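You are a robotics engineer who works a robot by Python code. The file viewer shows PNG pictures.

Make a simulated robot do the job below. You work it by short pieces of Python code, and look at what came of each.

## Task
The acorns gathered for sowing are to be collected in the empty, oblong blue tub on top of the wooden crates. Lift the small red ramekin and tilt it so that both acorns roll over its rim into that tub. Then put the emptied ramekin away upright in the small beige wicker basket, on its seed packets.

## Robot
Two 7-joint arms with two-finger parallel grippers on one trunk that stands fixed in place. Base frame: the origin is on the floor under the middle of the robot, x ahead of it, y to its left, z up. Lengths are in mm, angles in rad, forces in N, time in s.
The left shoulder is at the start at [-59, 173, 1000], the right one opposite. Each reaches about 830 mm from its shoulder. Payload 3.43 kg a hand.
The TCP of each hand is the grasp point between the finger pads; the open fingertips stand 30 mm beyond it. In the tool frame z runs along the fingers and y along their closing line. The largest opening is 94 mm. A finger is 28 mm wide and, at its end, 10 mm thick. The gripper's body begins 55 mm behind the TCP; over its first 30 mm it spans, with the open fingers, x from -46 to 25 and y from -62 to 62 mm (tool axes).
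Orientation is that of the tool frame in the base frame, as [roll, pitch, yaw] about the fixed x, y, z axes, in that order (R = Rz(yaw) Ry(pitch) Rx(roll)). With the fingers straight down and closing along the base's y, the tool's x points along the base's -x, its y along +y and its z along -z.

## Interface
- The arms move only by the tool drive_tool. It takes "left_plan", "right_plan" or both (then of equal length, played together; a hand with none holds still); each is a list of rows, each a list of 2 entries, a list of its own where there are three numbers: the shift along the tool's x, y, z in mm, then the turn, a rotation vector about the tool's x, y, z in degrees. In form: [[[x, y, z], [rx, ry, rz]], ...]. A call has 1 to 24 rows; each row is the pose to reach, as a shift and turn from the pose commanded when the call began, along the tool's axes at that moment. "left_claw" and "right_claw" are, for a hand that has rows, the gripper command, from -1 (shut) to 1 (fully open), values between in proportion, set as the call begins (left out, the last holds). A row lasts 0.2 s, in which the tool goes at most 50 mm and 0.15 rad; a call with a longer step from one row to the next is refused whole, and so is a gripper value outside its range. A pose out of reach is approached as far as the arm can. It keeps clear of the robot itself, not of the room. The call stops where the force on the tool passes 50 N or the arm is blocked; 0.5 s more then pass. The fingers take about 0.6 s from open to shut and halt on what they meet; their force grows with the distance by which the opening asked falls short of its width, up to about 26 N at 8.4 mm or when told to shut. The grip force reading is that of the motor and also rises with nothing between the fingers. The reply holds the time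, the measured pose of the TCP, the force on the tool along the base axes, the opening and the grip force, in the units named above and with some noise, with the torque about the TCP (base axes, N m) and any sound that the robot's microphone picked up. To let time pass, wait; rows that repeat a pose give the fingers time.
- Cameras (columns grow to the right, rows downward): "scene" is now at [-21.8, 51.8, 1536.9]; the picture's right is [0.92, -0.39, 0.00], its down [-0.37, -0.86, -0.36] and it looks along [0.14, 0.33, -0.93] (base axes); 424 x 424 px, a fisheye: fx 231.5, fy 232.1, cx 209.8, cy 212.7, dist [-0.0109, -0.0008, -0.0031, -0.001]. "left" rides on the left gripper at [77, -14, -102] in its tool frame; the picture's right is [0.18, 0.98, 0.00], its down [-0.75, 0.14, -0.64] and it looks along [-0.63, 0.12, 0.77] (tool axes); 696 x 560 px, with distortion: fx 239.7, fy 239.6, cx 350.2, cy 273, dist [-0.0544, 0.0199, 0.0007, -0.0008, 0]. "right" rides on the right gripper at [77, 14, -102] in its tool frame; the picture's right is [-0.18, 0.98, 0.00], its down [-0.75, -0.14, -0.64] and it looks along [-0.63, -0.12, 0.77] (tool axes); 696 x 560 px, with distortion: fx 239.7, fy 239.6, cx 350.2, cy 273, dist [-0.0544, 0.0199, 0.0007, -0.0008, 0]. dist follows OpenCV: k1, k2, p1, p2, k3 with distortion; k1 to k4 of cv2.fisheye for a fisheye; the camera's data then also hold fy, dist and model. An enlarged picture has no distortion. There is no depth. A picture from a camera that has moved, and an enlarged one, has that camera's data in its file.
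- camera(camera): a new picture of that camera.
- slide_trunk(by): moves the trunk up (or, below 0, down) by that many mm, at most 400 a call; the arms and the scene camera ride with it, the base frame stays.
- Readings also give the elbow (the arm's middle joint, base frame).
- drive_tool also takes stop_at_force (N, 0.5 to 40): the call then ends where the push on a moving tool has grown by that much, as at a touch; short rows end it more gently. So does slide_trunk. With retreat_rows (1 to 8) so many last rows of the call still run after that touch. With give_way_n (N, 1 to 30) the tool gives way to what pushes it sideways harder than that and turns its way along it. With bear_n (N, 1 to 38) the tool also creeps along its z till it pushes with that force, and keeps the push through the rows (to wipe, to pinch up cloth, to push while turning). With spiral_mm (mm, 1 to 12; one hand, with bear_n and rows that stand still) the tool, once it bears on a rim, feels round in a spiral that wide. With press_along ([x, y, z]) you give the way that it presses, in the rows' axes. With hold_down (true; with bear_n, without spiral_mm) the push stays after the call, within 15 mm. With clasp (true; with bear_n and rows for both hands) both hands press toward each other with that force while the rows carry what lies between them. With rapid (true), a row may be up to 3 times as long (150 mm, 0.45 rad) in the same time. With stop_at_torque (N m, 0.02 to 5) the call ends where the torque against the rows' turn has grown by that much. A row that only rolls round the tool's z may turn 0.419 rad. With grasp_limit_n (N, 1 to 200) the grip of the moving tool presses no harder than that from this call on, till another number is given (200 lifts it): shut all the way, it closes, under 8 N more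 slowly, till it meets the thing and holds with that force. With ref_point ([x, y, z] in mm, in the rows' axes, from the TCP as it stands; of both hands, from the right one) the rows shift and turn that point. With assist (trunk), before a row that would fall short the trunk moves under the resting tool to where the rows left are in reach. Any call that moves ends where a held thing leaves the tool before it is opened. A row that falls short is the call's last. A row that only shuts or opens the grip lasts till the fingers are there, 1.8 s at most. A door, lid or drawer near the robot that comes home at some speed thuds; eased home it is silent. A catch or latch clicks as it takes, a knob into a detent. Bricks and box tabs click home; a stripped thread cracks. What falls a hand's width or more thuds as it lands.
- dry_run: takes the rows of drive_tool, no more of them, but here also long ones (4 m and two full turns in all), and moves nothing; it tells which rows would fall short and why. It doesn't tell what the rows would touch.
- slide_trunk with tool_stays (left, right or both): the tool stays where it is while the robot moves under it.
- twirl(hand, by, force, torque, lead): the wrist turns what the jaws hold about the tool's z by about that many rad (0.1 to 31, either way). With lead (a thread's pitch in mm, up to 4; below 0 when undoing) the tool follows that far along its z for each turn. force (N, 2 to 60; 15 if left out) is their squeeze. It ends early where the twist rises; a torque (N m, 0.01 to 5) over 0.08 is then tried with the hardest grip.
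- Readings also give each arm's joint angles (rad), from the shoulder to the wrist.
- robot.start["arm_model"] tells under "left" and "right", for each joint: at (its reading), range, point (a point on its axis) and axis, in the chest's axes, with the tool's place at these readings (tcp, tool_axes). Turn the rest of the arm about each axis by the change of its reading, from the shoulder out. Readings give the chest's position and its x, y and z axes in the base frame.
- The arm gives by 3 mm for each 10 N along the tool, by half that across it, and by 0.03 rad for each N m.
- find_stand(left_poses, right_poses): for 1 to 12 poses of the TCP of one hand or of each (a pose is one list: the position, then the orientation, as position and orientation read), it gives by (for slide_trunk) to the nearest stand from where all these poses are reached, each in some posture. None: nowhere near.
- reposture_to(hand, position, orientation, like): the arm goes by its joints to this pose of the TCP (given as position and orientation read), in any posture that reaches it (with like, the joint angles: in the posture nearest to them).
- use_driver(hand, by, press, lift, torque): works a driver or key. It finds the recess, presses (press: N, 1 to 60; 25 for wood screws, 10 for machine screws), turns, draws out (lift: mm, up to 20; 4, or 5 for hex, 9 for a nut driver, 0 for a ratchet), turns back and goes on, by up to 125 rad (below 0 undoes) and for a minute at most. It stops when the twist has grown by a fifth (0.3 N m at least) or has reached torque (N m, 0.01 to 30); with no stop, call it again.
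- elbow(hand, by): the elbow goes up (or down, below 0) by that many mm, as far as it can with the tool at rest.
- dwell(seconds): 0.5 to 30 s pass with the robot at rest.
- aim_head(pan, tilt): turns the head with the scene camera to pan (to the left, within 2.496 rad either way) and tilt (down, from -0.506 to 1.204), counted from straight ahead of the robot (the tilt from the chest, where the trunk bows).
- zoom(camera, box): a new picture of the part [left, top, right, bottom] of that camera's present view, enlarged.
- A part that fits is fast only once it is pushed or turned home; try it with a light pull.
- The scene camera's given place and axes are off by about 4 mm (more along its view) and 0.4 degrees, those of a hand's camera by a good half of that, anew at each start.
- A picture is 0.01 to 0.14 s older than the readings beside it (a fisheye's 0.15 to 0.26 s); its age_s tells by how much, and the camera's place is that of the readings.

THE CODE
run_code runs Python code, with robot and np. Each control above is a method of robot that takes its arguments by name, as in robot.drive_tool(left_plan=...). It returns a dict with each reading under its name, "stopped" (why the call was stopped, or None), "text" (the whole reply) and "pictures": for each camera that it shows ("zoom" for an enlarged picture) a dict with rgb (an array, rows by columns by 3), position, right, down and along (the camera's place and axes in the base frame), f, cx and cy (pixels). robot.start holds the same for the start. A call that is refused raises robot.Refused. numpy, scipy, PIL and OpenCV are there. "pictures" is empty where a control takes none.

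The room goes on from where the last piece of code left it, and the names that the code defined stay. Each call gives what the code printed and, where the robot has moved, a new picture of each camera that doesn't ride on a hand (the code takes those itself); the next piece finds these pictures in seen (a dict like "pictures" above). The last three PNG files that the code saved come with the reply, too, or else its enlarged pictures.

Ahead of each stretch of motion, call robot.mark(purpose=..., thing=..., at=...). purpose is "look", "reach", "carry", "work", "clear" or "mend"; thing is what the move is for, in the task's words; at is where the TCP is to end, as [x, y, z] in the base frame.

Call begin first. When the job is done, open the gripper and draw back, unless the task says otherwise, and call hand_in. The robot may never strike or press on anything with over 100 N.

Request:
begin()

```text
The code runs in /workdir/runs/start0.
time_s: 0.0
left_position: [275.5, 329.7, 1208.9]
left_orientation: [-3.141, 0.0, -3.141]
left_wrist_force: [-0.1, -0.1, -0.8]
left_moment: [-0.05, 0.04, -0.02]
left_finger_gap: 93.9
left_grip_force: 0.0
left_joint angles: [0.265, -0.058, 0.278, 1.18, -0.346, 1.85, -0.138]
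left_elbow: [6.2, 279.0, 1299.4]
right_position: [293.2, 57.9, 1152.0]
right_orientation: [-3.141, 0.0, 3.141]
right_wrist_force: [0.7, -0.3, 0.3]
right_moment: [0.03, 0.01, 0.04]
right_finger_gap: 93.9
right_grip_force: 0.1
right_joint angles: [-0.96, 0.419, -0.126, 1.204, -0.293, 1.681, 0.806]
right_elbow: [84.2, -146.3, 1291.0]
trunk travel left (down, up): [-277.0, 59.0]
chest position: [-88.7, 0.2, 1004.0]
chest axes: [[0.9893, 0.0, -0.1458], [0.0, 1.0, 0.0], [0.1458, 0.0, 0.9893]]
head pan, tilt: [1.166, 1.201]
at 0 s; pictures: scene
```

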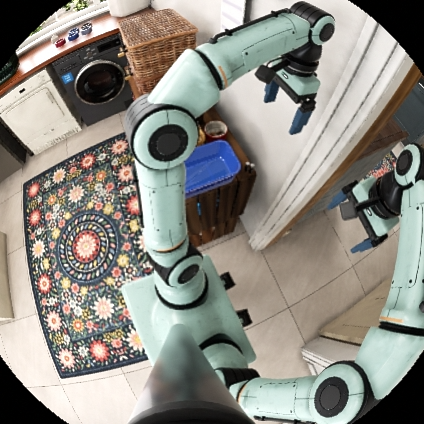

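```python
from PIL import Image
print(robot.start.keys())
print(robot.start['arm_model'])
p=robot.start['pictures']['scene']
print({k:v for k,v in p.items() if k!='rgb'})
z=robot.zoom(camera='scene',box=[160,95,280,215])
print(z['text'])
Image.fromarray(z['pictures']['zoom']['rgb']).save('z1.png')
l=robot.camera(camera='left'); Image.fromarray(l['pictures']['left']['rgb']).save('l.png')
r=robot.camera(camera='right'); Image.fromarray(r['pictures']['right']['rgb']).save('r.png')
print(l['text'])
```

```text
dict_keys(['stopped', 'text', 'time_s', 'left_position', 'left_orientation', 'left_wrist_force', 'left_moment', 'left_finger_gap', 'left_grip_force', 'left_joint angles', 'left_elbow', 'right_position', 'right_orientation', 'right_wrist_force', 'right_moment', 'right_finger_gap', 'right_grip_force', 'right_joint angles', 'right_elbow', 'trunk travel left (down, up)', 'chest position', 'chest axes', 'head pan, tilt', 'pictures', 'arm_model'])
{'left': {'at': [0.26581, -0.05794, 0.27698, 1.18072, -0.34592, 1.84918, -0.13823], 'range': [[-2.25147, 2.25147], [-1.46608, 2.05949], [-2.56563, 2.56563], [0.03491, 2.56563], [-2.86234, 2.86234], [-2.00713, 2.00713], [-3.00197, 3.00197]], 'point': [[30.0, 119.2, -148.5], [30.0, 173.4, 0.0], [24.6, 205.2, 91.2], [47.4, 279.5, 306.0], [118.0, 302.8, 375.3], [300.6, 329.6, 458.4], [310.8, 329.6, 389.2]], 'axis': [[0.0, 0.3429, 0.9394], [-0.2628, 0.9064, -0.3309], [0.0559, -0.328, -0.943], [0.0106, 0.9446, -0.328], [-0.9021, -0.1324, -0.4107], [-0.1363, 0.9905, -0.0201], [-0.1457, 0.0, 0.9893]], 'slides': [False, False, False, False, False, False, False], 'tcp': [330.5, 329.6, 255.6], 'tool_axes': [[-0.9893, 0.0, -0.1457], [0.0, 1.0, 0.0], [0.1457, 0.0, -0.9893]]}, 'right': {'at': [-0.95993, 0.41836, -0.12584, 1.2041, -0.29252, 1.68128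, 0.80564], 'range': [[-2.25147, 2.25147], [-1.46608, 2.05949], [-2.56563, 2.56563], [0.03491, 2.56563], [-2.86234, 2.86234], [-2.00713, 2.00713], [-3.00197, 3.00197]], 'point': [[30.0, -119.2, -148.5], [30.0, -173.4, 0.0], [52.5, -173.5, 94.1], [127.2, -146.4, 308.3], [190.4, -87.9, 362.3], [324.9, 57.1, 404.8], [335.1, 57.2, 335.5]], 'axis': [[0.0, 0.3429, -0.9394], [-0.8192, 0.5388, 0.1967], [0.2331, -0.0007, 0.9725], [-0.7469, 0.6402, 0.1794], [0.6649, 0.7169, 0.2098], [-0.7136, 0.6926, -0.1053], [0.1461, 0.0002, -0.9893]], 'slides': [False, False, False, False, False, False, False], 'tcp': [354.9, 57.2, 202.0], 'tool_axes': [[-0.9893, 0.0, -0.1461], [0.0, 1.0, 0.0002], [0.1461, 0.0002, -0.9893]]}}
{'position': array([ -21.8,   51.8, 1536.9]), 'right': array([ 0.9189, -0.3946,  0.    ]), 'down': array([-0.3678, -0.8564, -0.3624]), 'along': array([ 0.143,  0.333, -0.932]), 'f': 231.5, 'cx': 209.8, 'cy': 212.7, 'fy': 232.1, 'dist': array([-0.0109, -0.0008, -0.0031, -0.001 ]), 'model': 'fisheye', 'age_s': 0.221}
3.11 times; it has an f, cx and cy of its own
taken
at 0 s; pictures: z1.png, l.png, r.png
```

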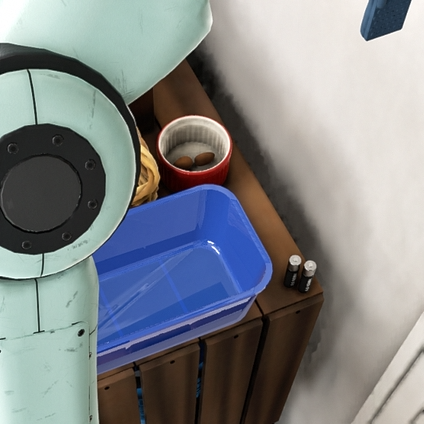

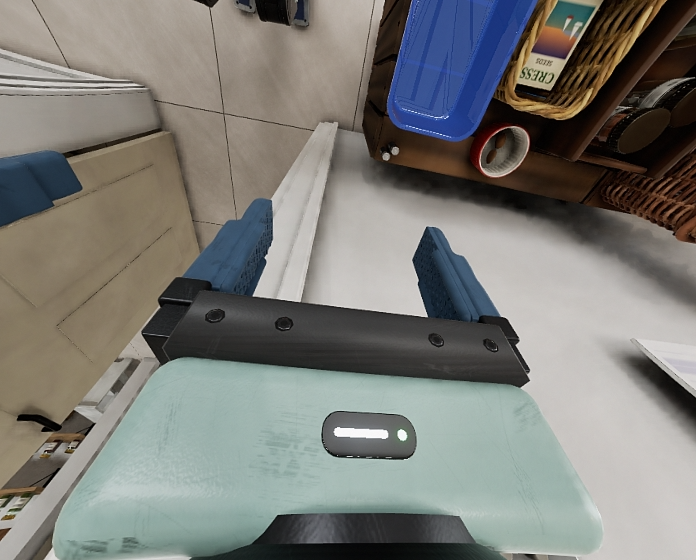

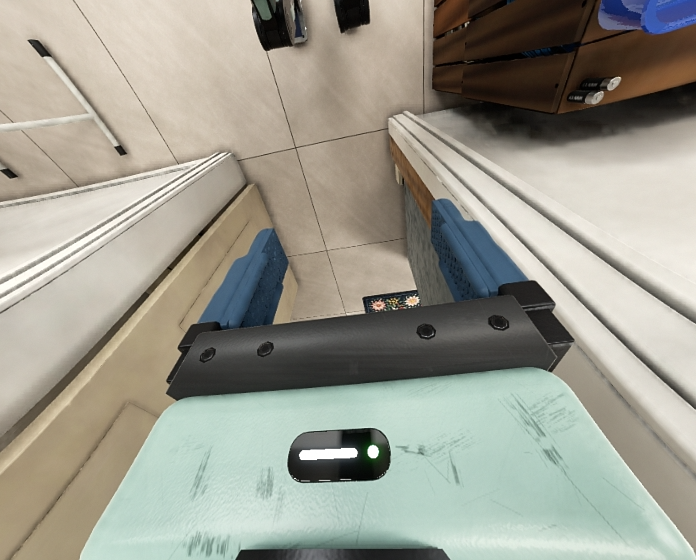

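```python
import cv2
from scipy.spatial.transform import Rotation as Rot
np.set_printoptions(precision=3,suppress=True,linewidth=160)
def info(p): return {k:v for k,v in p.items() if k!='rgb'}
L0=l['pictures']['left']; R0=r['pictures']['right']; Z0=z['pictures']['zoom']; S0=robot.start['pictures']['scene']
print(info(L0)); print(info(Z0))
def ray(p,u,v):
    fx=p['f']; fy=p.get('fy',fx)
    K=np.array([[fx,0,p['cx']],[0,fy,p['cy']],[0,0,1.]])
    pt=np.array([[[u,v]]],float)
    if p.get('dist') is not None and np.any(p['dist']):
        if p.get('model')=='fisheye': n=cv2.fisheye.undistortPoints(pt,K,np.array(p['dist'],float))[0,0]
        else: n=cv2.undistortPointsIter(pt,K,np.array(p['dist'],float),None,None,(3,100,1e-9))[0,0]
    else: n=np.array([(u-p['cx'])/fx,(v-p['cy'])/fy])
    d=n[0]*np.array(p['right'])+n[1]*np.array(p['down'])+np.array(p['along'])
    return np.array(p['position'],float),d/np.linalg.norm(d)
def proj(p,X):
    X=np.atleast_2d(np.array(X,float))-np.array(p['position'])
    c=np.stack([X@p['right'],X@p['down'],X@p['along']],1)
    fx=p['f']; fy=p.get('fy',fx)
    K=np.array([[fx,0,p['cx']],[0,fy,p['cy']],[0,0,1.]])
    if p.get('dist') is not None and np.any(p['dist']):
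        if p.get('model')=='fisheye': return cv2.fisheye.projectPoints(c[None],np.zeros(3),np.zeros(3),K,np.array(p['dist'],float))[0][0]
        return cv2.projectPoints(c,np.zeros(3),np.zeros(3),K,np.array(p['dist'],float))[0][:,0]
    return np.stack([c[:,0]/c[:,2]*fx+p['cx'],c[:,1]/c[:,2]*fy+p['cy']],1)
def tri(*obs):
    A=np.zeros((3,3));b=np.zeros(3);rs=[]
    for p,u,v in obs:
        o,d=ray(p,u,v);M=np.eye(3)-np.outer(d,d);A+=M;b+=M@o;rs.append((o,M))
    X=np.linalg.solve(A,b)
    return X,[round(float(np.linalg.norm(M@(X-o))),1) for o,M in rs]
def onz(p,u,v,zz):
    o,d=ray(p,u,v);return o+d*(zz-o[2])/d[2]
def save(p,n,s=1):
    im=Image.fromarray(p['rgb'] if isinstance(p,dict) else p)
    if s!=1: im=im.resize((int(im.width*s),int(im.height*s)),Image.LANCZOS)
    im.save(n)
def zoom(c,box): return robot.zoom(camera=c,box=box)['pictures']['zoom']
ZL1=zoom('left',[440,90,560,210]); save(ZL1,'a.png')
ZL2=zoom('left',[350,0,696,280]); save(ZL2,'b.png')
ZS1=zoom('scene',[185,100,255,170]); save(ZS1,'c.png',2)
print(info(ZL1),ZL1['rgb'].shape,info(ZL2),info(ZS1))
```

```text
{'position': array([ 199. ,  316. , 1309.2]), 'right': array([-0.184,  0.983, -0.002]), 'down': array([0.752, 0.142, 0.643]), 'along': array([ 0.632,  0.117, -0.766]), 'f': 239.7, 'cx': 350.2, 'cy': 273.0, 'fy': 239.6, 'dist': array([-0.054,  0.02 ,  0.001, -0.001,  0.   ]), 'model': 'radial', 'age_s': 0.106}
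{'position': array([ -21.8,   51.8, 1536.9]), 'right': array([ 0.919, -0.395,  0.   ]), 'down': array([-0.368, -0.856, -0.362]), 'along': array([ 0.143,  0.333, -0.932]), 'f': 719.7, 'cx': 173.8, 'cy': 416.4, 'age_s': 0.221}
{'position': array([ 199. ,  316. , 1309.2]), 'right': array([-0.184,  0.983, -0.002]), 'down': array([0.752, 0.142, 0.643]), 'along': array([ 0.632,  0.117, -0.766]), 'f': 1059.6, 'cx': -336.4, 'cy': 843.9, 'age_s': 0.106} (562, 696, 3) {'position': array([ 199. ,  316. , 1309.2]), 'right': array([-0.184,  0.983, -0.002]), 'down': array([0.752, 0.142, 0.643]), 'along': array([ 0.632,  0.117, -0.766]), 'f': 462.0, 'cx': 5.6, 'cy': 548.1, 'age_s': 0.106} {'position': array([ -21.8,   51.8, 1536.9]), 'right': array([ 0.919, -0.395,  0.   ]), 'down': array([-0.368, -0.856, -0.362]), 'along': array([ 0.143,  0.333, -0.932]), 'f': 1208.8, 'cx': 152.1, 'cy': 649.2, 'age_s': 0.221}
at 0 s; pictures: a.png, b.png, c.png
```

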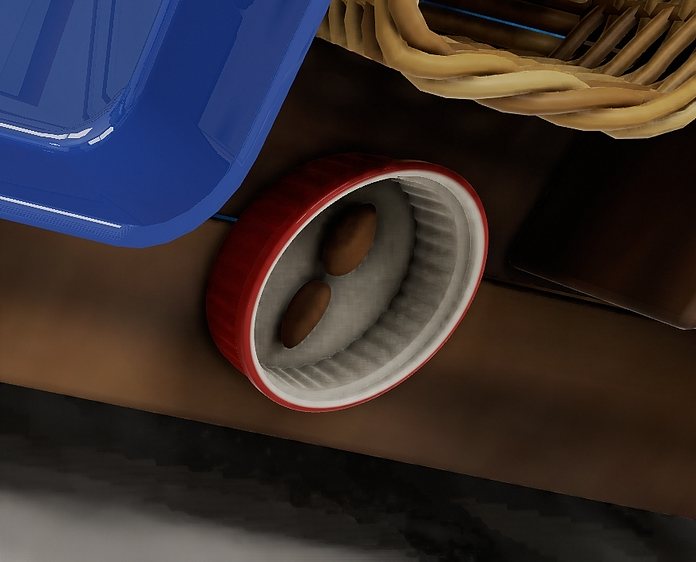

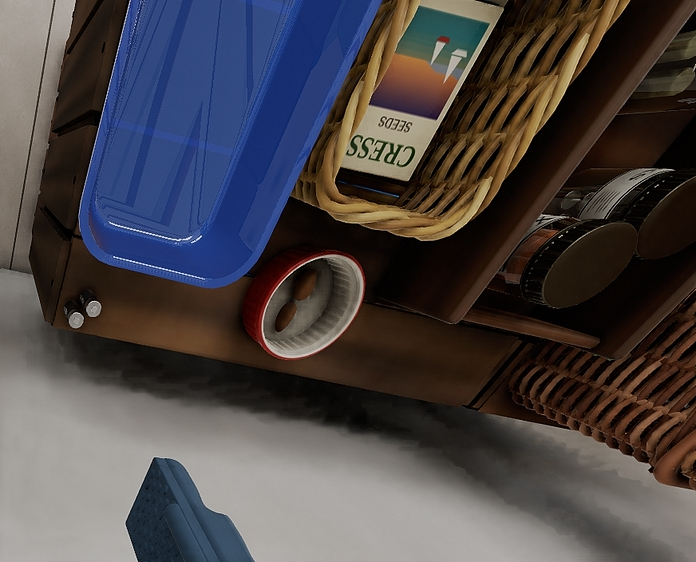

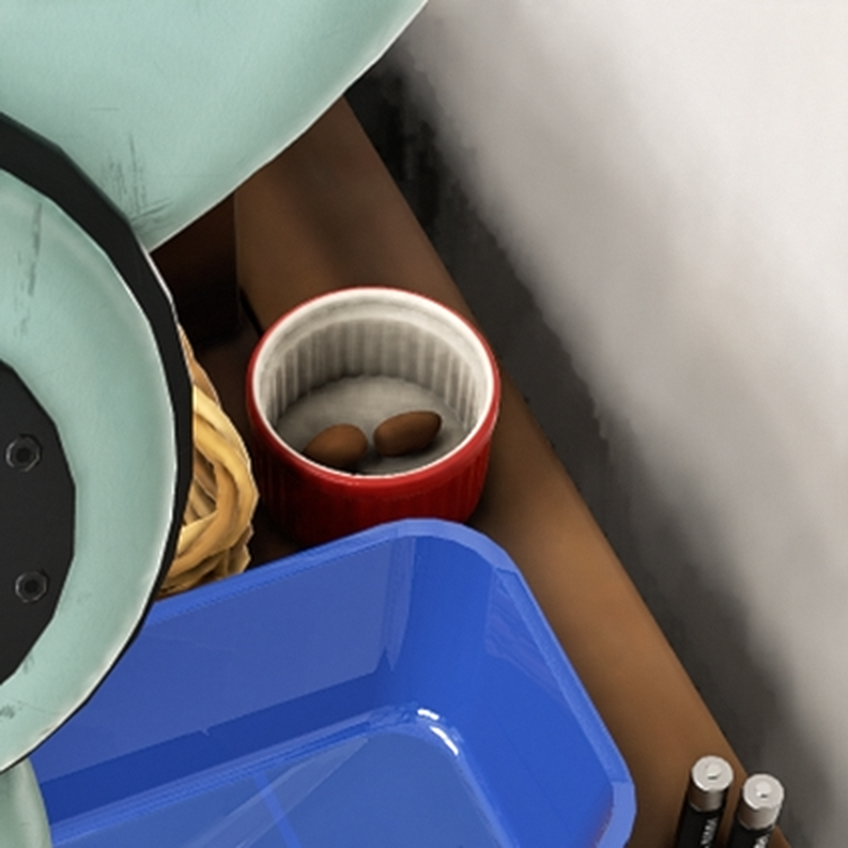

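```python
from scipy.optimize import least_squares
print('bat1',tri((ZS1,356,387),(ZL2,93,309),(R0,614,83)))
print('bat2',tri((ZS1,381,396),(ZL2,76,320),(R0,595,97)))
print('acorn',tri((ZS1,204,216),(ZL1,306,314)),tri((ZS1,167,224),(ZL1,350,240)))
print('crate corner',tri((Z0,323,292),(ZL2,52,324),(R0,558,113)))
def fitcirc(obs,x0):
    def res(x):
        r=[]
        for p,pts in obs:
            for u,v in pts:
                X=onz(p,u,v,x[2]); r.append(np.hypot(X[0]-x[0],X[1]-x[1])-x[3])
        return r
    s=least_squares(res,x0); return s.x,s.fun
ptsS=np.array([(247,385),(372,286),(501,385),(280,316),(460,316),(372,484),(280,453),(470,452)])/2
ptsL=[(489,235),(462,176),(410,161),(340,188),(280,246),(243,330),(260,392),(315,412),(390,388),(460,316)]
print(fitcirc([(ZS1,ptsS),(ZL1,ptsL)],[200,570,850,40]))
ZL3=zoom('left',[470,0,696,150]); save(ZL3,'a.png')
ZL4=zoom('left',[370,0,540,150]); save(ZL4,'b.png')
ZS2=zoom('scene',[90,0,300,210]); save(ZS2,'c.png',2)
```

```text
bat1 (array([282.518, 411.815, 856.789]), [3.1, 2.6, 1.3])
bat2 (array([295.15, 400.14, 852.71]), [2.5, 2.4, 0.1])
acorn (array([263.48 , 611.941, 811.736]), [2.9, 2.9]) (array([233.904, 612.327, 815.494]), [3.6, 3.6])
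crate corner (array([312.693, 384.859, 811.828]), [3.1, 1.7, 2.2])
(array([248.74 , 610.788, 844.611,  45.039]), array([ 3.605,  2.543, -2.129,  4.72 , -0.87 , -2.604,  1.442, -3.166, -3.114, -1.885, -0.34 , -0.117,  0.465,  3.092,  3.635,  1.273, -1.806, -4.745]))
at 0 s; pictures: a.png, b.png, c.png
```

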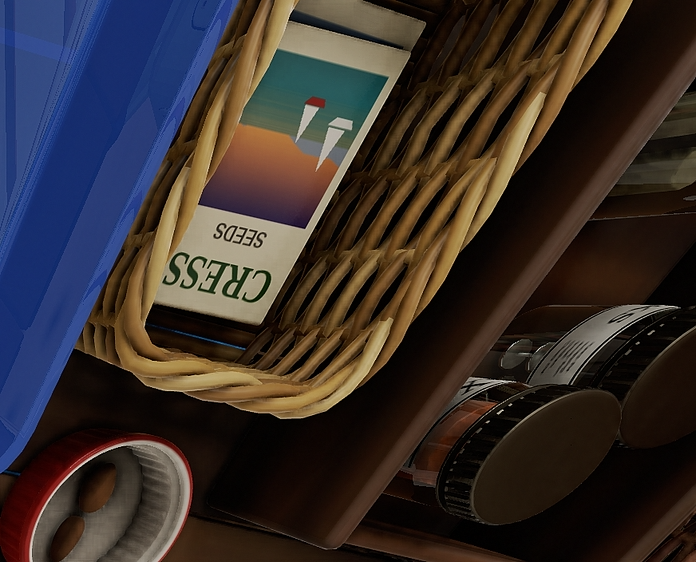

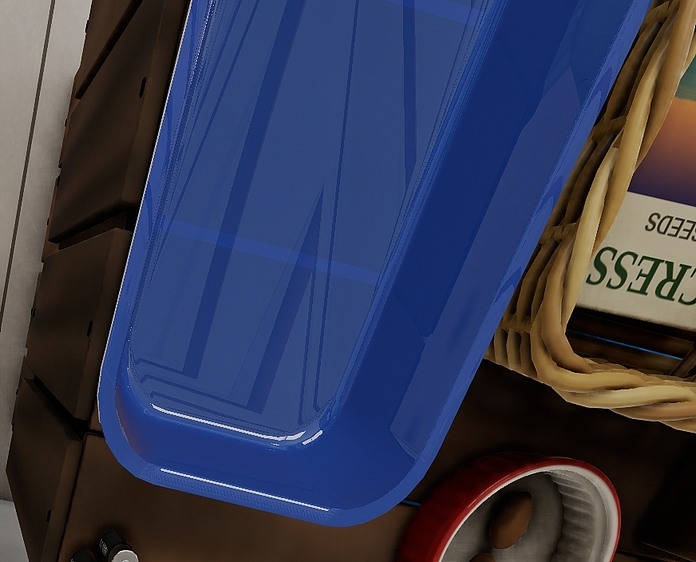

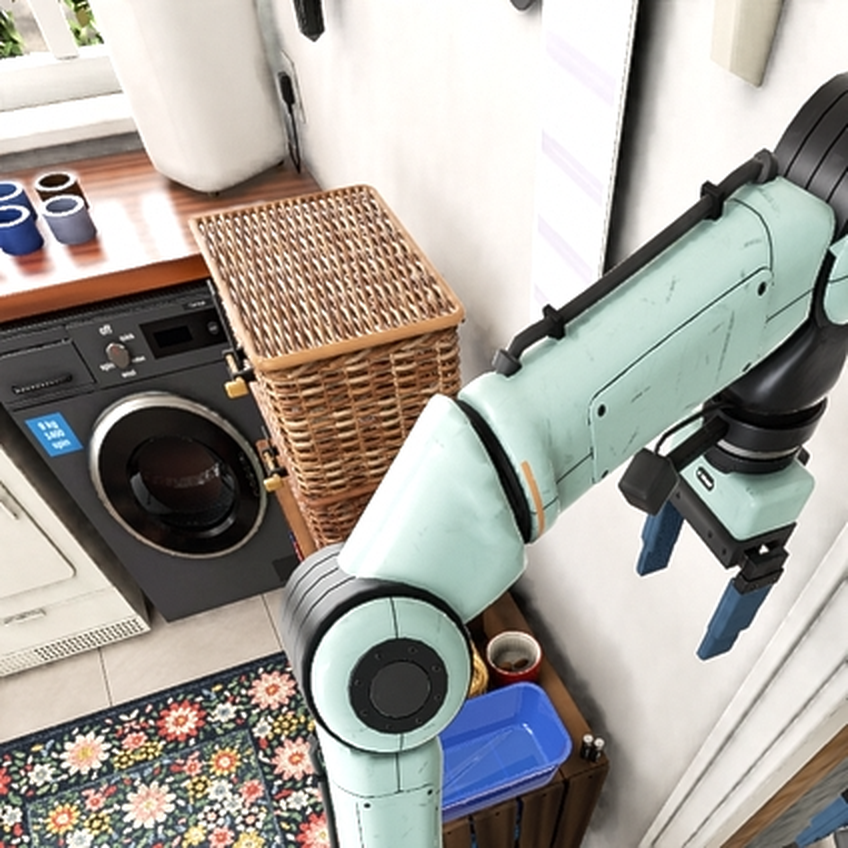

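```python
def fitc(p,pts,zz):
    P=np.array([onz(p,u,v,zz) for u,v in pts])
    s=least_squares(lambda x:np.hypot(P[:,0]-x[0],P[:,1]-x[1])-x[2],[*P.mean(0)[:2],40]); return s.x,np.abs(s.fun).max()
for zz in (840,850,860):
    print(zz,fitc(ZS1,ptsS,zz),fitc(ZL1,ptsL,zz))
print('wall base',onz(L0,340,130,0),onz(L0,362,133,0),onz(R0,420,113,0),onz(R0,450,109,0),onz(S0,243,223,0),onz(S0,249,238,0))
print('door frame',onz(R0,403,112,0),onz(R0,388,120,0),onz(L0,337,122,0),onz(L0,320,122,0))
def topview(p,zz,xr=(-100,400),yr=(330,930),s=1.6,grid=True):
    # picture: right = +x , up = +y
    xs=np.arange(xr[0],xr[1],1/s); ys=np.arange(yr[1],yr[0],-1/s)
    X,Y=np.meshgrid(xs,ys); P=np.stack([X.ravel(),Y.ravel(),np.full(X.size,zz)],1)
    uv=proj(p,P).reshape(*X.shape,2).astype(np.float32)
    im=cv2.remap(np.ascontiguousarray(p['rgb']),uv[...,0],uv[...,1],cv2.INTER_CUBIC)
    im=(255*(im/255.)**0.7).astype(np.uint8)
    if grid:
        for x in range(int(np.ceil(xr[0]/50))*50,xr[1],50):
            c=int((x-xr[0])*s); cv2.line(im,(c,0),(c,im.shape[0]),(0,255,0),1); cv2.putText(im,str(x),(c+2,12),0,0.4,(255,255,0),1)
        for y in range(int(np.ceil(yr[0]/50))*50,yr[1],50):
            c=int((yr[1]-y)*s); cv2.line(im,(0,c),(im.shape[1],c),(0,255,0),1); cv2.putText(im,str(y),(2,c-2),0,0.4,(255,255,0),1)
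    return im
save(topview(ZL2,810),'a.png'); save(topview(ZL2,880),'b.png'); save(topview(Z0,880),'c.png')
```

```text
840 (array([248.511, 617.925,  45.687]), np.float64(0.8197117469548658)) (array([250.915, 610.795,  45.077]), np.float64(1.6231104483646632))
850 (array([244.632, 609.801,  45.032]), np.float64(0.8079494886250416)) (array([249.808, 604.512,  44.116]), np.float64(1.5885173017843996))
860 (array([240.753, 601.678,  44.376]), np.float64(0.7961872311283784)) (array([248.702, 598.229,  43.155]), np.float64(1.5539241555480459))
wall base [405.603 302.293   0.   ] [398.646 409.002   0.   ] [391.199 352.947   0.   ] [398.439 484.379   0.   ] [398.589 437.016   0.   ] [389.509 321.46    0.   ]
door frame [374.296 278.464   0.   ] [393.591 209.997   0.   ] [374.852 283.012   0.   ] [389.428 203.968   0.   ]
at 0 s; pictures: a.png, b.png, c.png
```

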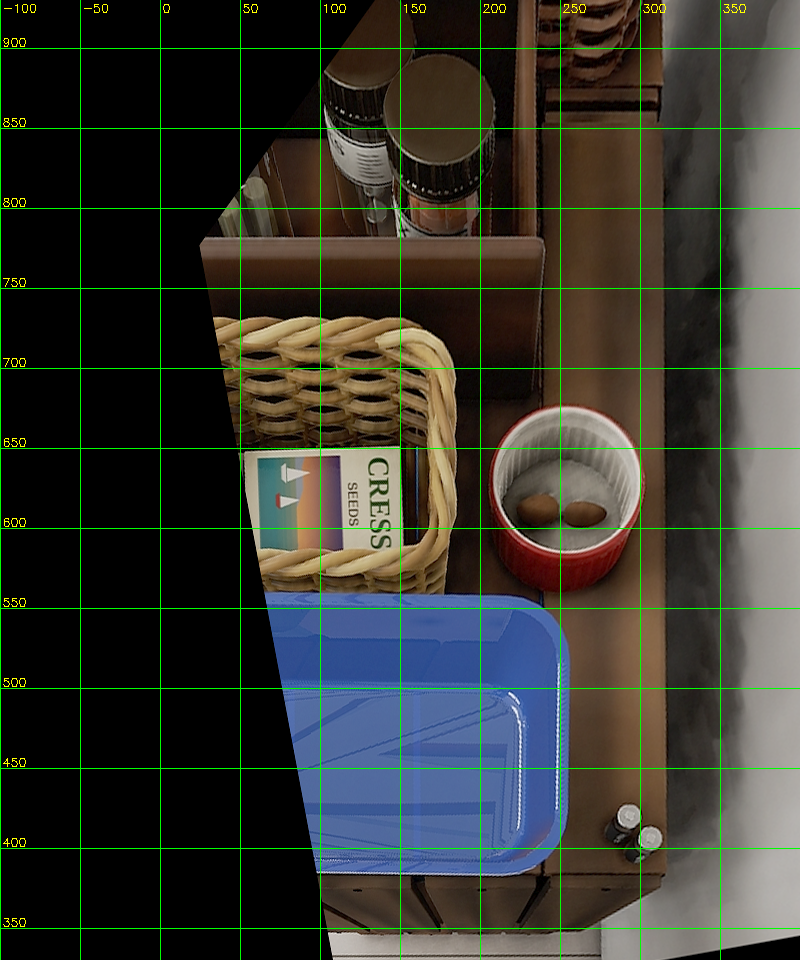

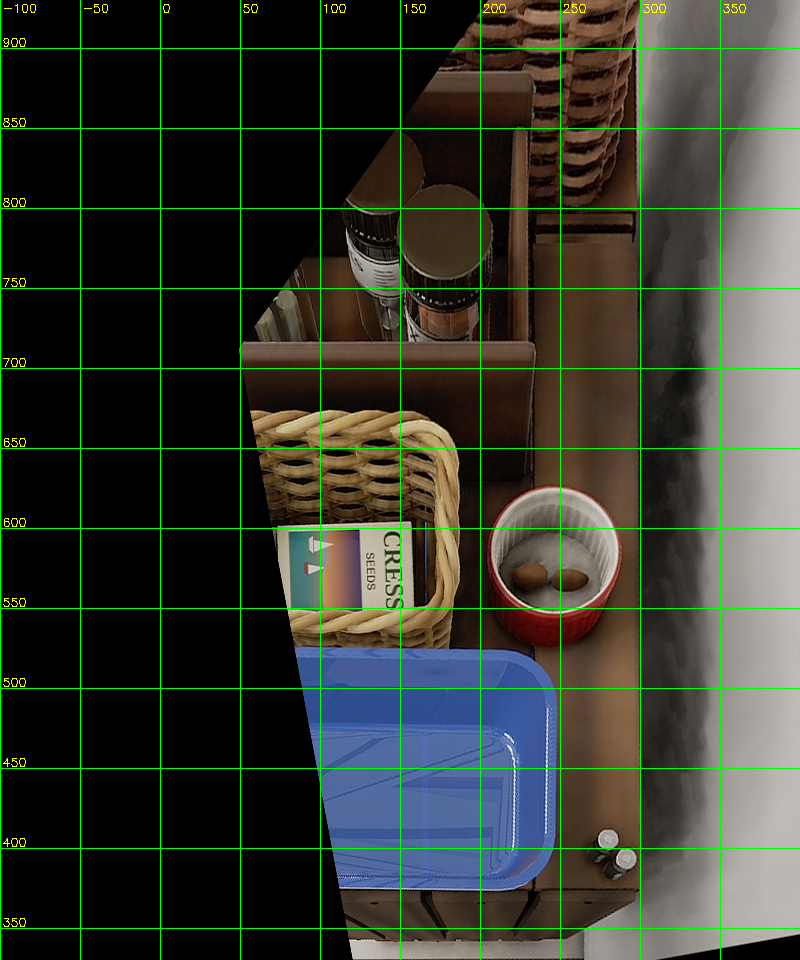

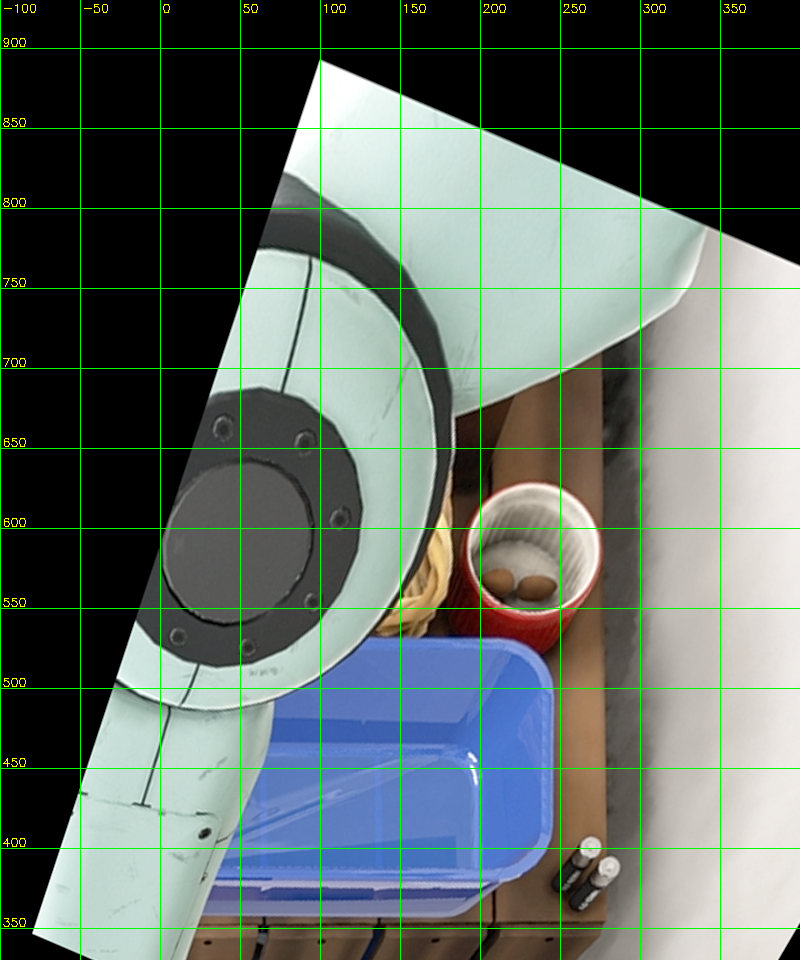

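```python
st=robot.start
AM=st['arm_model']['left']
def rv(a,ang): return Rot.from_rotvec(np.array(a,float)/np.linalg.norm(a)*ang).as_matrix()
def fk(q,rd=None):
    rd=rd or st
    C=np.array(rd['chest axes']).T; c=np.array(rd['chest position'])
    R=np.eye(3);t=np.zeros(3);pts=[];axs=[]
    for i in range(7):
        p=np.array(AM['point'][i]);a=np.array(AM['axis'][i])
        pts.append(C@(R@p+t)+c);axs.append(C@R@a)
        Ri=rv(a,q[i]-AM['at'][i]); t=R@(p-Ri@p)+t; R=R@Ri
    return C@(R@np.array(AM['tcp'])+t)+c, C@R@np.array(AM['tool_axes']).T, np.array(pts), np.array(axs)
q0=np.array(st['left_joint angles'])
print(fk(q0))
D=np.radians
def Rz(a): return rv([0,0,1],D(a))
def Ry(a): return rv([0,1,0],D(a))
def Rx(a): return rv([1,0,0],D(a))
RD=np.diag([-1.,1,-1])
def pose(rd): return np.array(rd['left_position'],float),Rot.from_euler('xyz',rd['left_orientation']).as_matrix()
CMD=pose(st)
def rows(poses,base=None):
    p0,R0_=base or CMD
    return [[(R0_.T@(p-p0)).round(2).tolist(),np.degrees(Rot.from_matrix(R0_.T@R).as_rotvec()).round(3).tolist()] for p,R in poses]
def pourpose(lip,th,yaw):
    R=Rz(yaw-90)@Ry(-th)@Rz(90)@RD
    return np.array(lip,float)-R@np.array([0,86,8.]),R
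for yaw in (90,75,60):
    P=[(np.array([285,580,1000.]),Rz(60)@RD),(np.array([286,586,855.]),Rz(60)@RD),(np.array([286,586,960.]),Rz(60)@RD)]
    P+=[pourpose([150,452,950],0,yaw),pourpose([150,452,930],45,yaw),pourpose([160,452,895],90,yaw),pourpose([160,452,900],105,yaw),pourpose([160,452,935],120,yaw)]
    d=robot.dry_run(left_plan=rows(P)); print(yaw,d)
```

```text
(array([ 275.536,  329.329, 1209.06 ]), array([[-1.   ,  0.001,  0.   ],
       [ 0.001,  1.   , -0.   ],
       [-0.   , -0.   , -1.   ]]), array([[ -80.672,  119.4  ,  852.715],
       [ -59.021,  173.6  ,  999.626],
       [ -51.073,  205.403, 1090.637],
       [   2.787,  279.648, 1299.837],
       [  82.691,  302.84 , 1358.207],
       [ 275.417,  329.367, 1414.05 ],
       [ 275.455,  329.354, 1344.103]]), array([[ 0.137,  0.343,  0.929],
       [-0.307,  0.907, -0.289],
       [-0.082, -0.328, -0.941],
       [-0.036,  0.945, -0.326],
       [-0.952, -0.131, -0.276],
       [-0.136,  0.991, -0.   ],
       [-0.   ,  0.   ,  1.   ]]))
90 {'stopped': None, 'text': 'every row is in reach', 'every row is in reach': '', 'pictures': {}}
75 {'stopped': None, 'text': 'every row is in reach', 'every row is in reach': '', 'pictures': {}}
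60 {'stopped': None, 'text': 'every row is in reach', 'every row is in reach': '', 'pictures': {}}
at 0 s; pictures: scene
```

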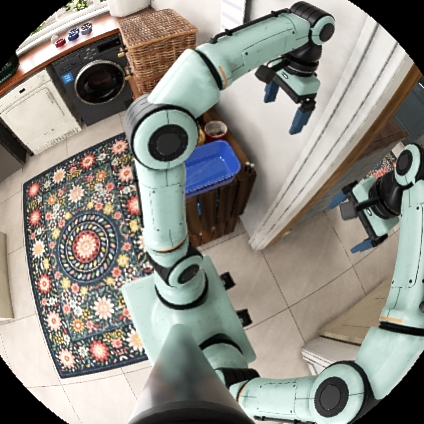

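```python
RNG=np.array(AM['range'])
def ik(p,R,q,rd=None,w=None):
    q=np.array(q,float); qs=q.copy()
    def res(x):
        pp,RR,_,_=fk(x,rd)
        return np.r_[pp-p,300*Rot.from_matrix(RR@R.T).as_rotvec(),3*(x-qs)]
    s=least_squares(res,np.clip(q,RNG[:,0]+.021,RNG[:,1]-.021),bounds=(RNG[:,0]+.02,RNG[:,1]-.02))
    return s.x,np.linalg.norm(s.fun[:6])
def interp(A,B,n):
    r=Rot.from_matrix(A[1].T@B[1]).as_rotvec()
    return [(A[0]+(B[0]-A[0])*s,A[1]@Rot.from_rotvec(r*s).as_matrix()) for s in np.linspace(0,1,n+1)[1:]]
for yaw in (100,90,75,60):
    P=[(np.array([285,580,1000.]),Rz(60)@RD),(np.array([286,586,855.]),Rz(60)@RD),(np.array([286,586,960.]),Rz(60)@RD)]
    P+=[pourpose([150,452,950],0,yaw),pourpose([150,452,930],45,yaw),pourpose([160,452,895],90,yaw),pourpose([160,452,900],105,yaw),pourpose([160,452,935],120,yaw)]
    q=q0;A=CMD;print(yaw)
    for B in P:
        for p,R in interp(A,B,6): q,e=ik(p,R,q)
        A=B;f=fk(q);print(B[0].round(),q.round(2),round(e,1),'elb',f[2][3].round(),'wr',f[2][5].round())
print('wall thing',tri((L0,631,340),(ZS2,300,140)))
for u,v in [(631,340),(695,345),(695,393)]:
    o,d=ray(L0,u,v); print(o+d*(405-o[0])/d[0])
ZG=zoom('scene',[245,0,385,140]); save(ZG,'a.png',2)
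ZG2=zoom('scene',[310,140,424,260]); save(ZG2,'b.png',2)
```

```text
100
[ 285.  580. 1000.] [ 0.69  0.34 -0.1   1.06 -0.11  1.39  0.24] 0.0 elb [  81.  361. 1224.] wr [ 285.  580. 1205.]
[286. 586. 855.] [ 0.74  0.49 -0.11  1.27 -0.08  1.02  0.23] 0.0 elb [ 103.  385. 1185.] wr [ 286.  586. 1060.]
[286. 586. 960.] [ 0.71  0.38 -0.11  1.12 -0.1   1.29  0.23] 0.0 elb [  86.  368. 1215.] wr [ 286.  586. 1165.]
[235. 467. 958.] [ 0.55  0.01 -0.11  1.78 -0.21  1.03  1.14] 0.0 elb [  14.  306. 1287.] wr [ 235.  467. 1163.]
[204. 462. 996.] [ 0.09 -0.5  -0.7   2.29  0.37  0.33  0.39] 0.0 elb [-150.  285. 1290.] wr [  62.  436. 1141.]
[152. 451. 981.] [-0.41 -1.39 -1.34  2.55 -1.56 -0.23  1.53] 7.3 elb [-330.  344. 1048.] wr [-49. 424. 980.]
[130. 447. 981.] [-0.41 -1.45 -1.56  2.55 -1.78 -0.56  1.53] 1.4 elb [-338.  337. 1024.] wr [-65. 414. 927.]
[ 111.  443. 1005.] [-0.45 -1.45 -1.66  2.52 -1.85 -0.88  1.51] 0.0 elb [-333.  346. 1016.] wr [-64. 412. 903.]
90
[ 285.  580. 1000.] [ 0.69  0.34 -0.1   1.06 -0.11  1.39  0.24] 0.0 elb [  81.  361. 1224.] wr [ 285.  580. 1205.]
[286. 586. 855.] [ 0.74  0.49 -0.11  1.27 -0.08  1.02  0.23] 0.0 elb [ 103.  385. 1185.] wr [ 286.  586. 1060.]
[286. 586. 960.] [ 0.71  0.38 -0.11  1.12 -0.1   1.29  0.23] 0.0 elb [  86.  368. 1215.] wr [ 286.  586. 1165.]
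[236. 452. 958.] [ 0.54 -0.01 -0.08  1.82 -0.23  1.02  1.01] 0.0 elb [  10.  302. 1290.] wr [ 236.  452. 1163.]
[205. 452. 996.] [ 0.13 -0.45 -0.73  2.24  0.56  0.5   0.07] 0.0 elb [-136.  285. 1294.] wr [  60.  452. 1141.]
[152. 452. 981.] [-0.45 -1.45 -1.31  2.45  0.54  0.28 -0.59] 0.0 elb [-330.  349. 1028.] wr [-53. 452. 981.]
[130. 452. 981.] [-0.44 -1.45 -1.52  2.42  0.95  0.61 -1.14] 0.0 elb [-333.  346. 1021.] wr [-68. 452. 928.]
[ 110.  452. 1005.] [-0.48 -1.45 -1.62  2.39  1.06  0.9  -1.29] 0.0 elb [-328.  354. 1014.] wr [-67. 452. 903.]
75
[ 285.  580. 1000.] [ 0.69  0.34 -0.1   1.06 -0.11  1.39  0.24] 0.0 elb [  81.  361. 1224.] wr [ 285.  580. 1205.]
[286. 586. 855.] [ 0.74  0.49 -0.11  1.27 -0.08  1.02  0.23] 0.0 elb [ 103.  385. 1185.] wr [ 286.  586. 1060.]
[286. 586. 960.] [ 0.71  0.38 -0.11  1.12 -0.1   1.29  0.23] 0.0 elb [  86.  368. 1215.] wr [ 286.  586. 1165.]
[233. 430. 958.] [ 0.54 -0.05 -0.03  1.89 -0.25  1.    0.82] 0.0 elb [   0.  295. 1295.] wr [ 233.  430. 1163.]
[203. 438. 996.] [ 0.3  -0.33 -0.67  2.16  0.72  0.8  -0.28] 0.0 elb [ -95.  280. 1304.] wr [  63.  475. 1141.]
[152. 454. 981.] [-0.5  -0.71 -1.71  2.24  1.09  1.11 -1.06] 0.0 elb [-202.  381. 1204.] wr [-46. 507. 981.]
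[131. 460. 981.] [-0.59 -0.93 -1.81  2.2   1.04  1.22 -1.12] 0.0 elb [-239.  402. 1142.] wr [-60. 511. 928.]
[ 112.  465. 1005.] [-0.62 -1.08 -1.8   2.18  1.05  1.36 -1.14] 0.0 elb [-260.  407. 1100.] wr [-60. 511. 903.]
60
[ 285.  580. 1000.] [ 0.69  0.34 -0.1   1.06 -0.11  1.39  0.24] 0.0 elb [  81.  361. 1224.] wr [ 285.  580. 1205.]
[286. 586. 855.] [ 0.74  0.49 -0.11  1.27 -0.08  1.02  0.23] 0.0 elb [ 103.  385. 1185.] wr [ 286.  586. 1060.]
[286. 586. 960.] [ 0.71  0.38 -0.11  1.12 -0.1   1.29  0.23] 0.0 elb [  86.  368. 1215.] wr [ 286.  586. 1165.]
[224. 409. 958.] [ 0.54 -0.1   0.01  1.97 -0.26  0.98  0.6 ] 0.0 elb [ -12.  286. 1300.] wr [ 224.  409. 1163.]
[198. 424. 996.] [ 0.45 -0.22 -0.6   2.08  0.73  1.06 -0.5 ] 0.0 elb [ -61.  284. 1305.] wr [  72.  497. 1141.]
[153. 456. 981.] [ 1.03  0.33 -0.52  2.03  1.29  1.99 -1.24] 0.1 elb [  28.  391. 1224.] wr [-24. 558. 981.]
[134. 467. 981.] [ 1.68  0.46  0.23  1.98  1.22  1.99 -1.24] 0.0 elb [ -41.  431. 1196.] wr [-37. 566. 928.]
[ 117.  477. 1005.] [ 2.02  0.63  0.69  1.96  1.19  1.99 -1.15] 0.0 elb [-107.  446. 1169.] wr [-37. 566. 903.]
wall thing (array([ 399.277,  746.371, 1171.336]), [44.1, 44.1])
[ 405.     762.523 1117.425]
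[ 405.     876.966 1109.671]
[ 405.     766.944 1186.762]
at 0 s; pictures: a.png, b.png
```

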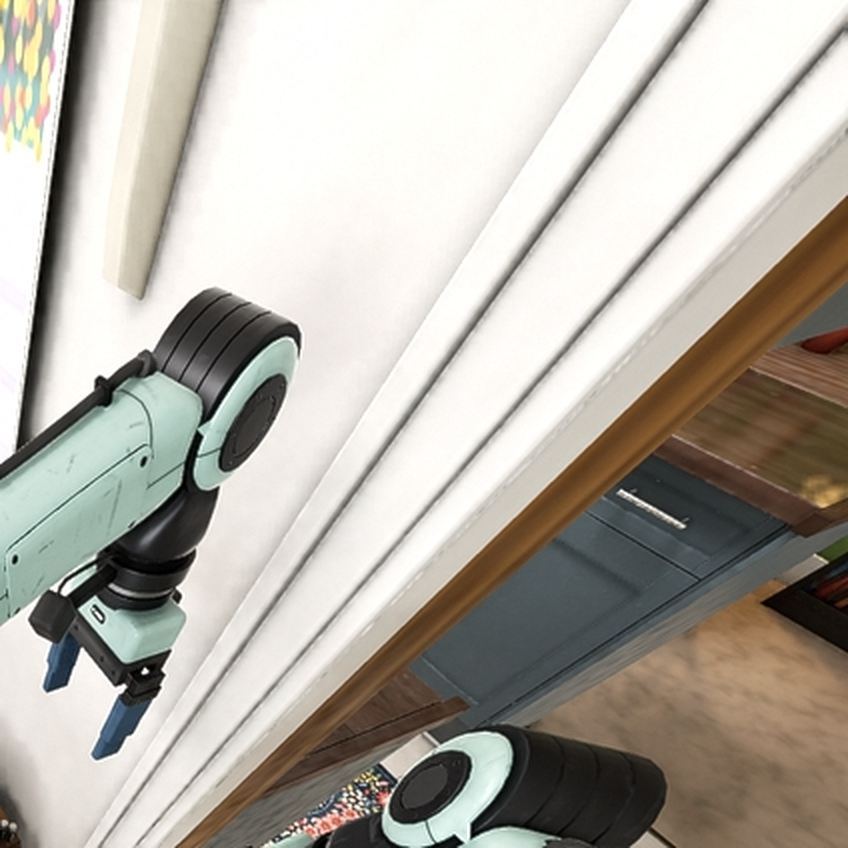

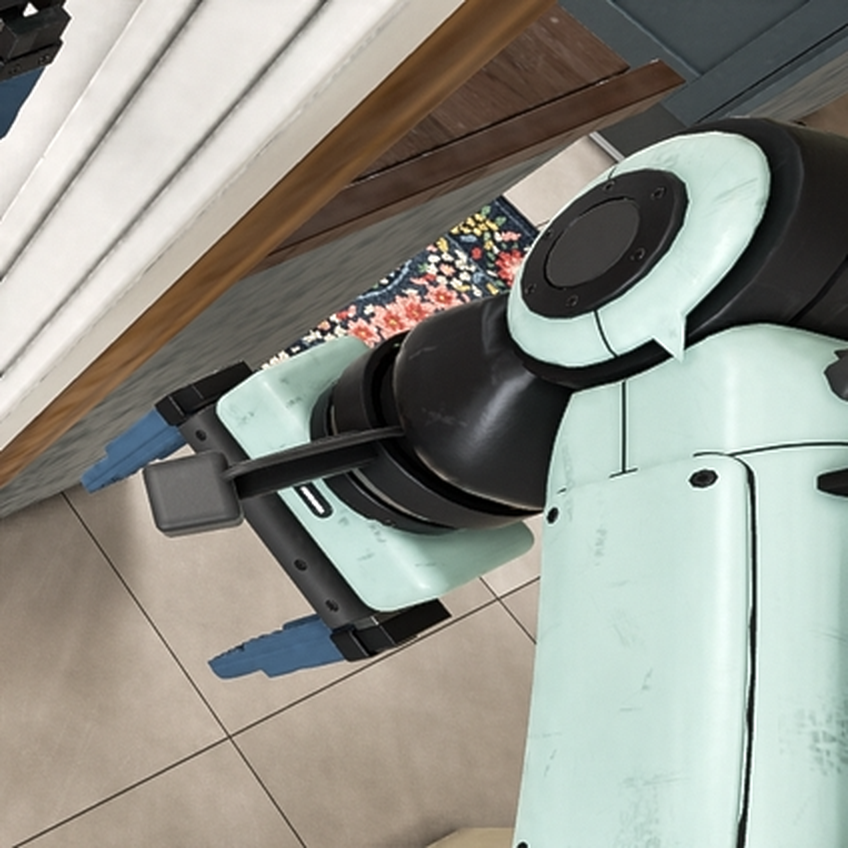

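```python
def ease(n): 
    s=np.linspace(0,1,n+1)[1:]; return 0.5-0.5*np.cos(np.pi*s)
def bez(P,s):
    P=[np.array(p,float) for p in P]
    while len(P)>1: P=[a+(b-a)*s for a,b in zip(P[:-1],P[1:])]
    return P[0]
def slerp(A,B,s): return A@Rot.from_rotvec(Rot.from_matrix(A.T@B).as_rotvec()*s).as_matrix()
def steps(poses):
    A=[CMD]+list(poses)
    return max(np.linalg.norm(b[0]-a[0]) for a,b in zip(A[:-1],A[1:])),max(Rot.from_matrix(a[1].T@b[1]).magnitude() for a,b in zip(A[:-1],A[1:]))
def show(d):
    print('\n'.join(x for x in d['text'].split('\n') if not x.startswith('right_')))
def go(poses,**kw):
    global CMD,last
    print('steps',steps(poses))
    last=robot.drive_tool(left_plan=rows(poses),**kw)
    CMD=poses[-1] if not last['stopped'] else pose(last)
    show(last); return last
def cam(c='left'): return robot.camera(camera=c)['pictures'][c]
Rg=Rz(30)@RD
pre=np.array([271,571,940.])
robot.mark(purpose='reach',thing='small red ramekin',at=[271,571,852])
go([(bez([CMD[0],[272,560,1080],pre],s),slerp(CMD[1],Rg,s)) for s in ease(15)],left_claw=-0.45)
L1=cam(); save(L1,'a.png')
print(proj(L1,[250,607,847]))
u,v=proj(L1,[250,607,840])[0]
Z1=zoom('left',[int(u-100),int(v-80),int(u+100),int(v+80)]); save(Z1,'b.png')
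Z1b=zoom('left',[380,0,696,250]); save(Z1b,'c.png')
```

```text
steps (np.float64(40.38384649387408), 0.054669060508759845)
time_s: 3.4
left_position: [272.2, 571.7, 940.1]
left_orientation: [-3.139, -0.001, -2.623]
left_wrist_force: [-0.2, -0.4, 0.8]
left_moment: [-0.04, -0.02, -0.01]
left_finger_gap: 25.4
left_grip_force: 0.0
left_joint angles: [0.679, 0.325, -0.154, 1.293, -0.084, 1.175, -0.304]
left_elbow: [76.6, 358.5, 1227.4]
left joints allow a turn about the tool's z of: [2.793, -3.491]
trunk travel left (down, up): [-277.0, 59.0]
chest position: [-88.7, 0.2, 1004.0]
chest axes: [[0.9893, 0.0, -0.1457], [0.0, 1.0, 0.0], [0.1457, 0.0, 0.9893]]
head pan, tilt: [1.166, 1.201]
[[397.856 201.689]]
at 3 s; pictures: scene, a.png, b.png, c.png
```

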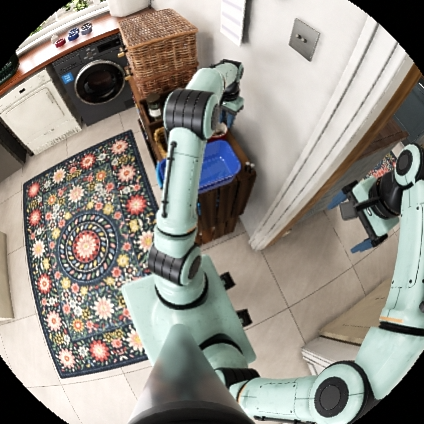

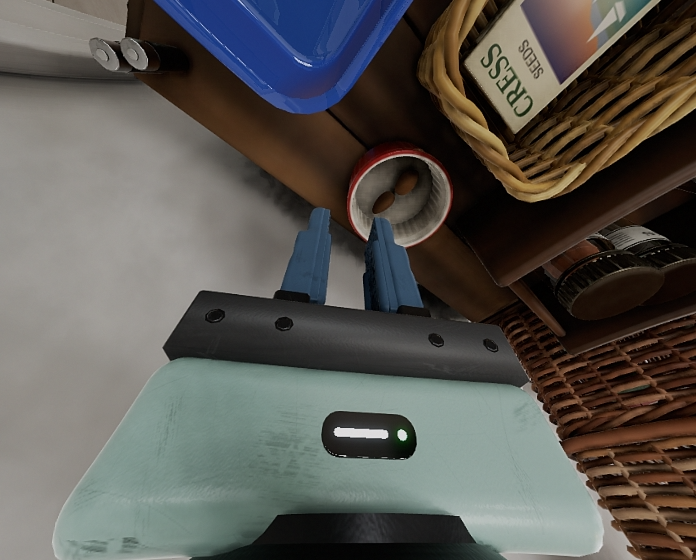

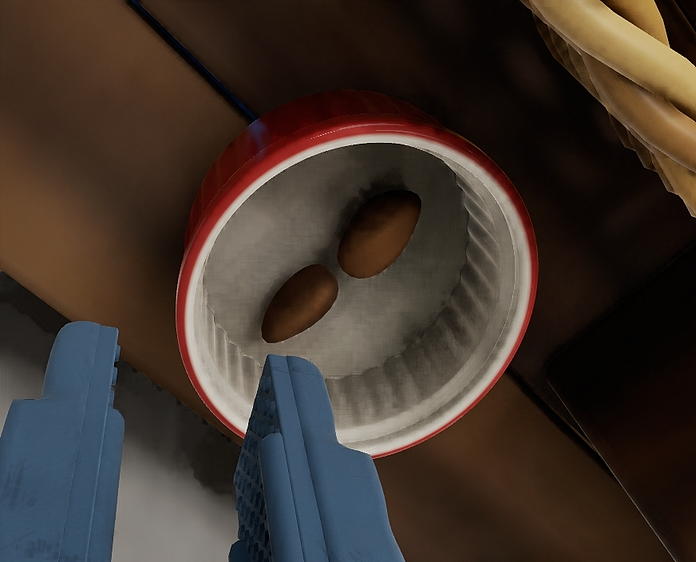

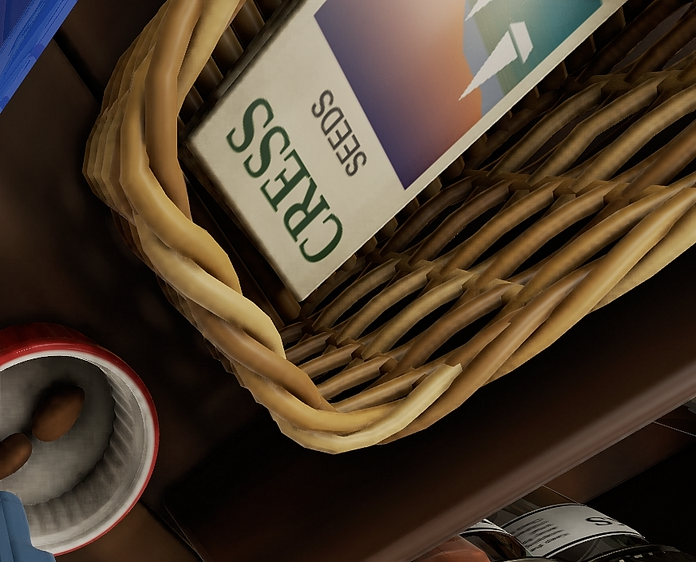

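```python
pts1=[(176,310),(190,250),(230,190),(290,145),(370,120),(440,128),(500,168),(531,220),(538,270),(525,335),(480,400),(430,438),(380,457),(235,432),(195,385)]
for zz in (840,845,850,855): print(zz,fitc(Z1,pts1,zz),fitc(ZL1,ptsL,zz))
# outer edge of the white rim
w1=[(185,315),(200,255),(240,196),(300,153),(375,136),(440,144),(495,180),(524,228),(531,270),(519,333),(476,398),(428,435),(238,432),(200,383)]
wL=[(483,235),(460,183),(410,170),(345,190),(287,247),(251,330),(265,387),(315,407),(388,385),(457,314)]
for zz in (840,845,850,855): print('white',zz,fitc(Z1,w1,zz),fitc(ZL1,wL,zz))
print('acorns',tri((Z1,300,303),(ZL1,306,314)),tri((Z1,380,234),(ZL1,350,240)))
print('packet corner',tri((Z1b,302,300),(ZL3,260,324)),'pic corner',tri((Z1b,404,190),(ZL3,305,229)),'tip',tri((Z1b,459,100),(ZL3,316,172)))
print('basket strand end',tri((Z1b,458,366),(ZL3,388,321)))
print('rack top corner',tri((L1,499,285),(ZL3,335,548)),'rack bottom',tri((Z1,547,372),(ZL1,510,262)))
print('bat',tri((L1,133,53),(ZL2,93,309)),tri((L1,103,54),(ZL2,76,320)))
save(topview(L1,825,xr=(-50,350),yr=(380,760),s=2),'a.png'); save(topview(L1,890,xr=(-50,350),yr=(380,760),s=2),'b.png')
S1=zoom('scene',[135,95,255,215]); save(S1,'c.png',2)
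```

```text
840 (array([253.078, 614.249,  46.631]), np.float64(0.4664003448497809)) (array([250.915, 610.795,  45.077]), np.float64(1.6231104483646632))
845 (array([252.08 , 611.969,  45.476]), np.float64(0.45485006396760497)) (array([250.362, 607.653,  44.596]), np.float64(1.6058138751304796))
850 (array([251.083, 609.69 ,  44.321]), np.float64(0.44329978329136566)) (array([249.808, 604.512,  44.116]), np.float64(1.5885173017843996))
855 (array([250.085, 607.41 ,  43.167]), np.float64(0.43174950234937626)) (array([249.255, 601.37 ,  43.636]), np.float64(1.5712207290500828))
white 840 (array([253.789, 615.083,  44.737]), np.float64(0.7795946310709638)) (array([250.875, 611.293,  42.847]), np.float64(1.6732133380939374))
white 845 (array([252.774, 612.783,  43.629]), np.float64(0.7602881761952887)) (array([250.323, 608.147,  42.39 ]), np.float64(1.6553828470303458))
white 850 (array([251.759, 610.482,  42.521]), np.float64(0.7409817219702219)) (array([249.77 , 605.   ,  41.933]), np.float64(1.6375523553815583))
white 855 (array([250.744, 608.182,  41.413]), np.float64(0.7216752674567175)) (array([249.217, 601.853,  41.477]), np.float64(1.619721864356336))
acorns (array([266.893, 613.672, 805.315]), [1.3, 1.3]) (array([238.197, 620.277, 796.657]), [1.2, 1.2])
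packet corner (array([149.169, 650.324, 814.138]), [1.5, 1.5]) pic corner (array([113.285, 641.957, 818.825]), [1.4, 1.4]) tip (array([ 95.31 , 630.241, 821.089]), [1.5, 1.5])
basket strand end (array([144.804, 664.383, 879.237]), [1.9, 1.9])
rack top corner (array([231.083, 683.721, 913.234]), [0.7, 0.7]) rack bottom (array([236.91 , 737.4  , 738.918]), [2.2, 2.2])
bat (array([287.701, 412.688, 846.998]), [1.2, 1.2]) (array([299.496, 400.011, 847.94 ]), [1.5, 1.5])
at 3 s; pictures: a.png, b.png, c.png
```

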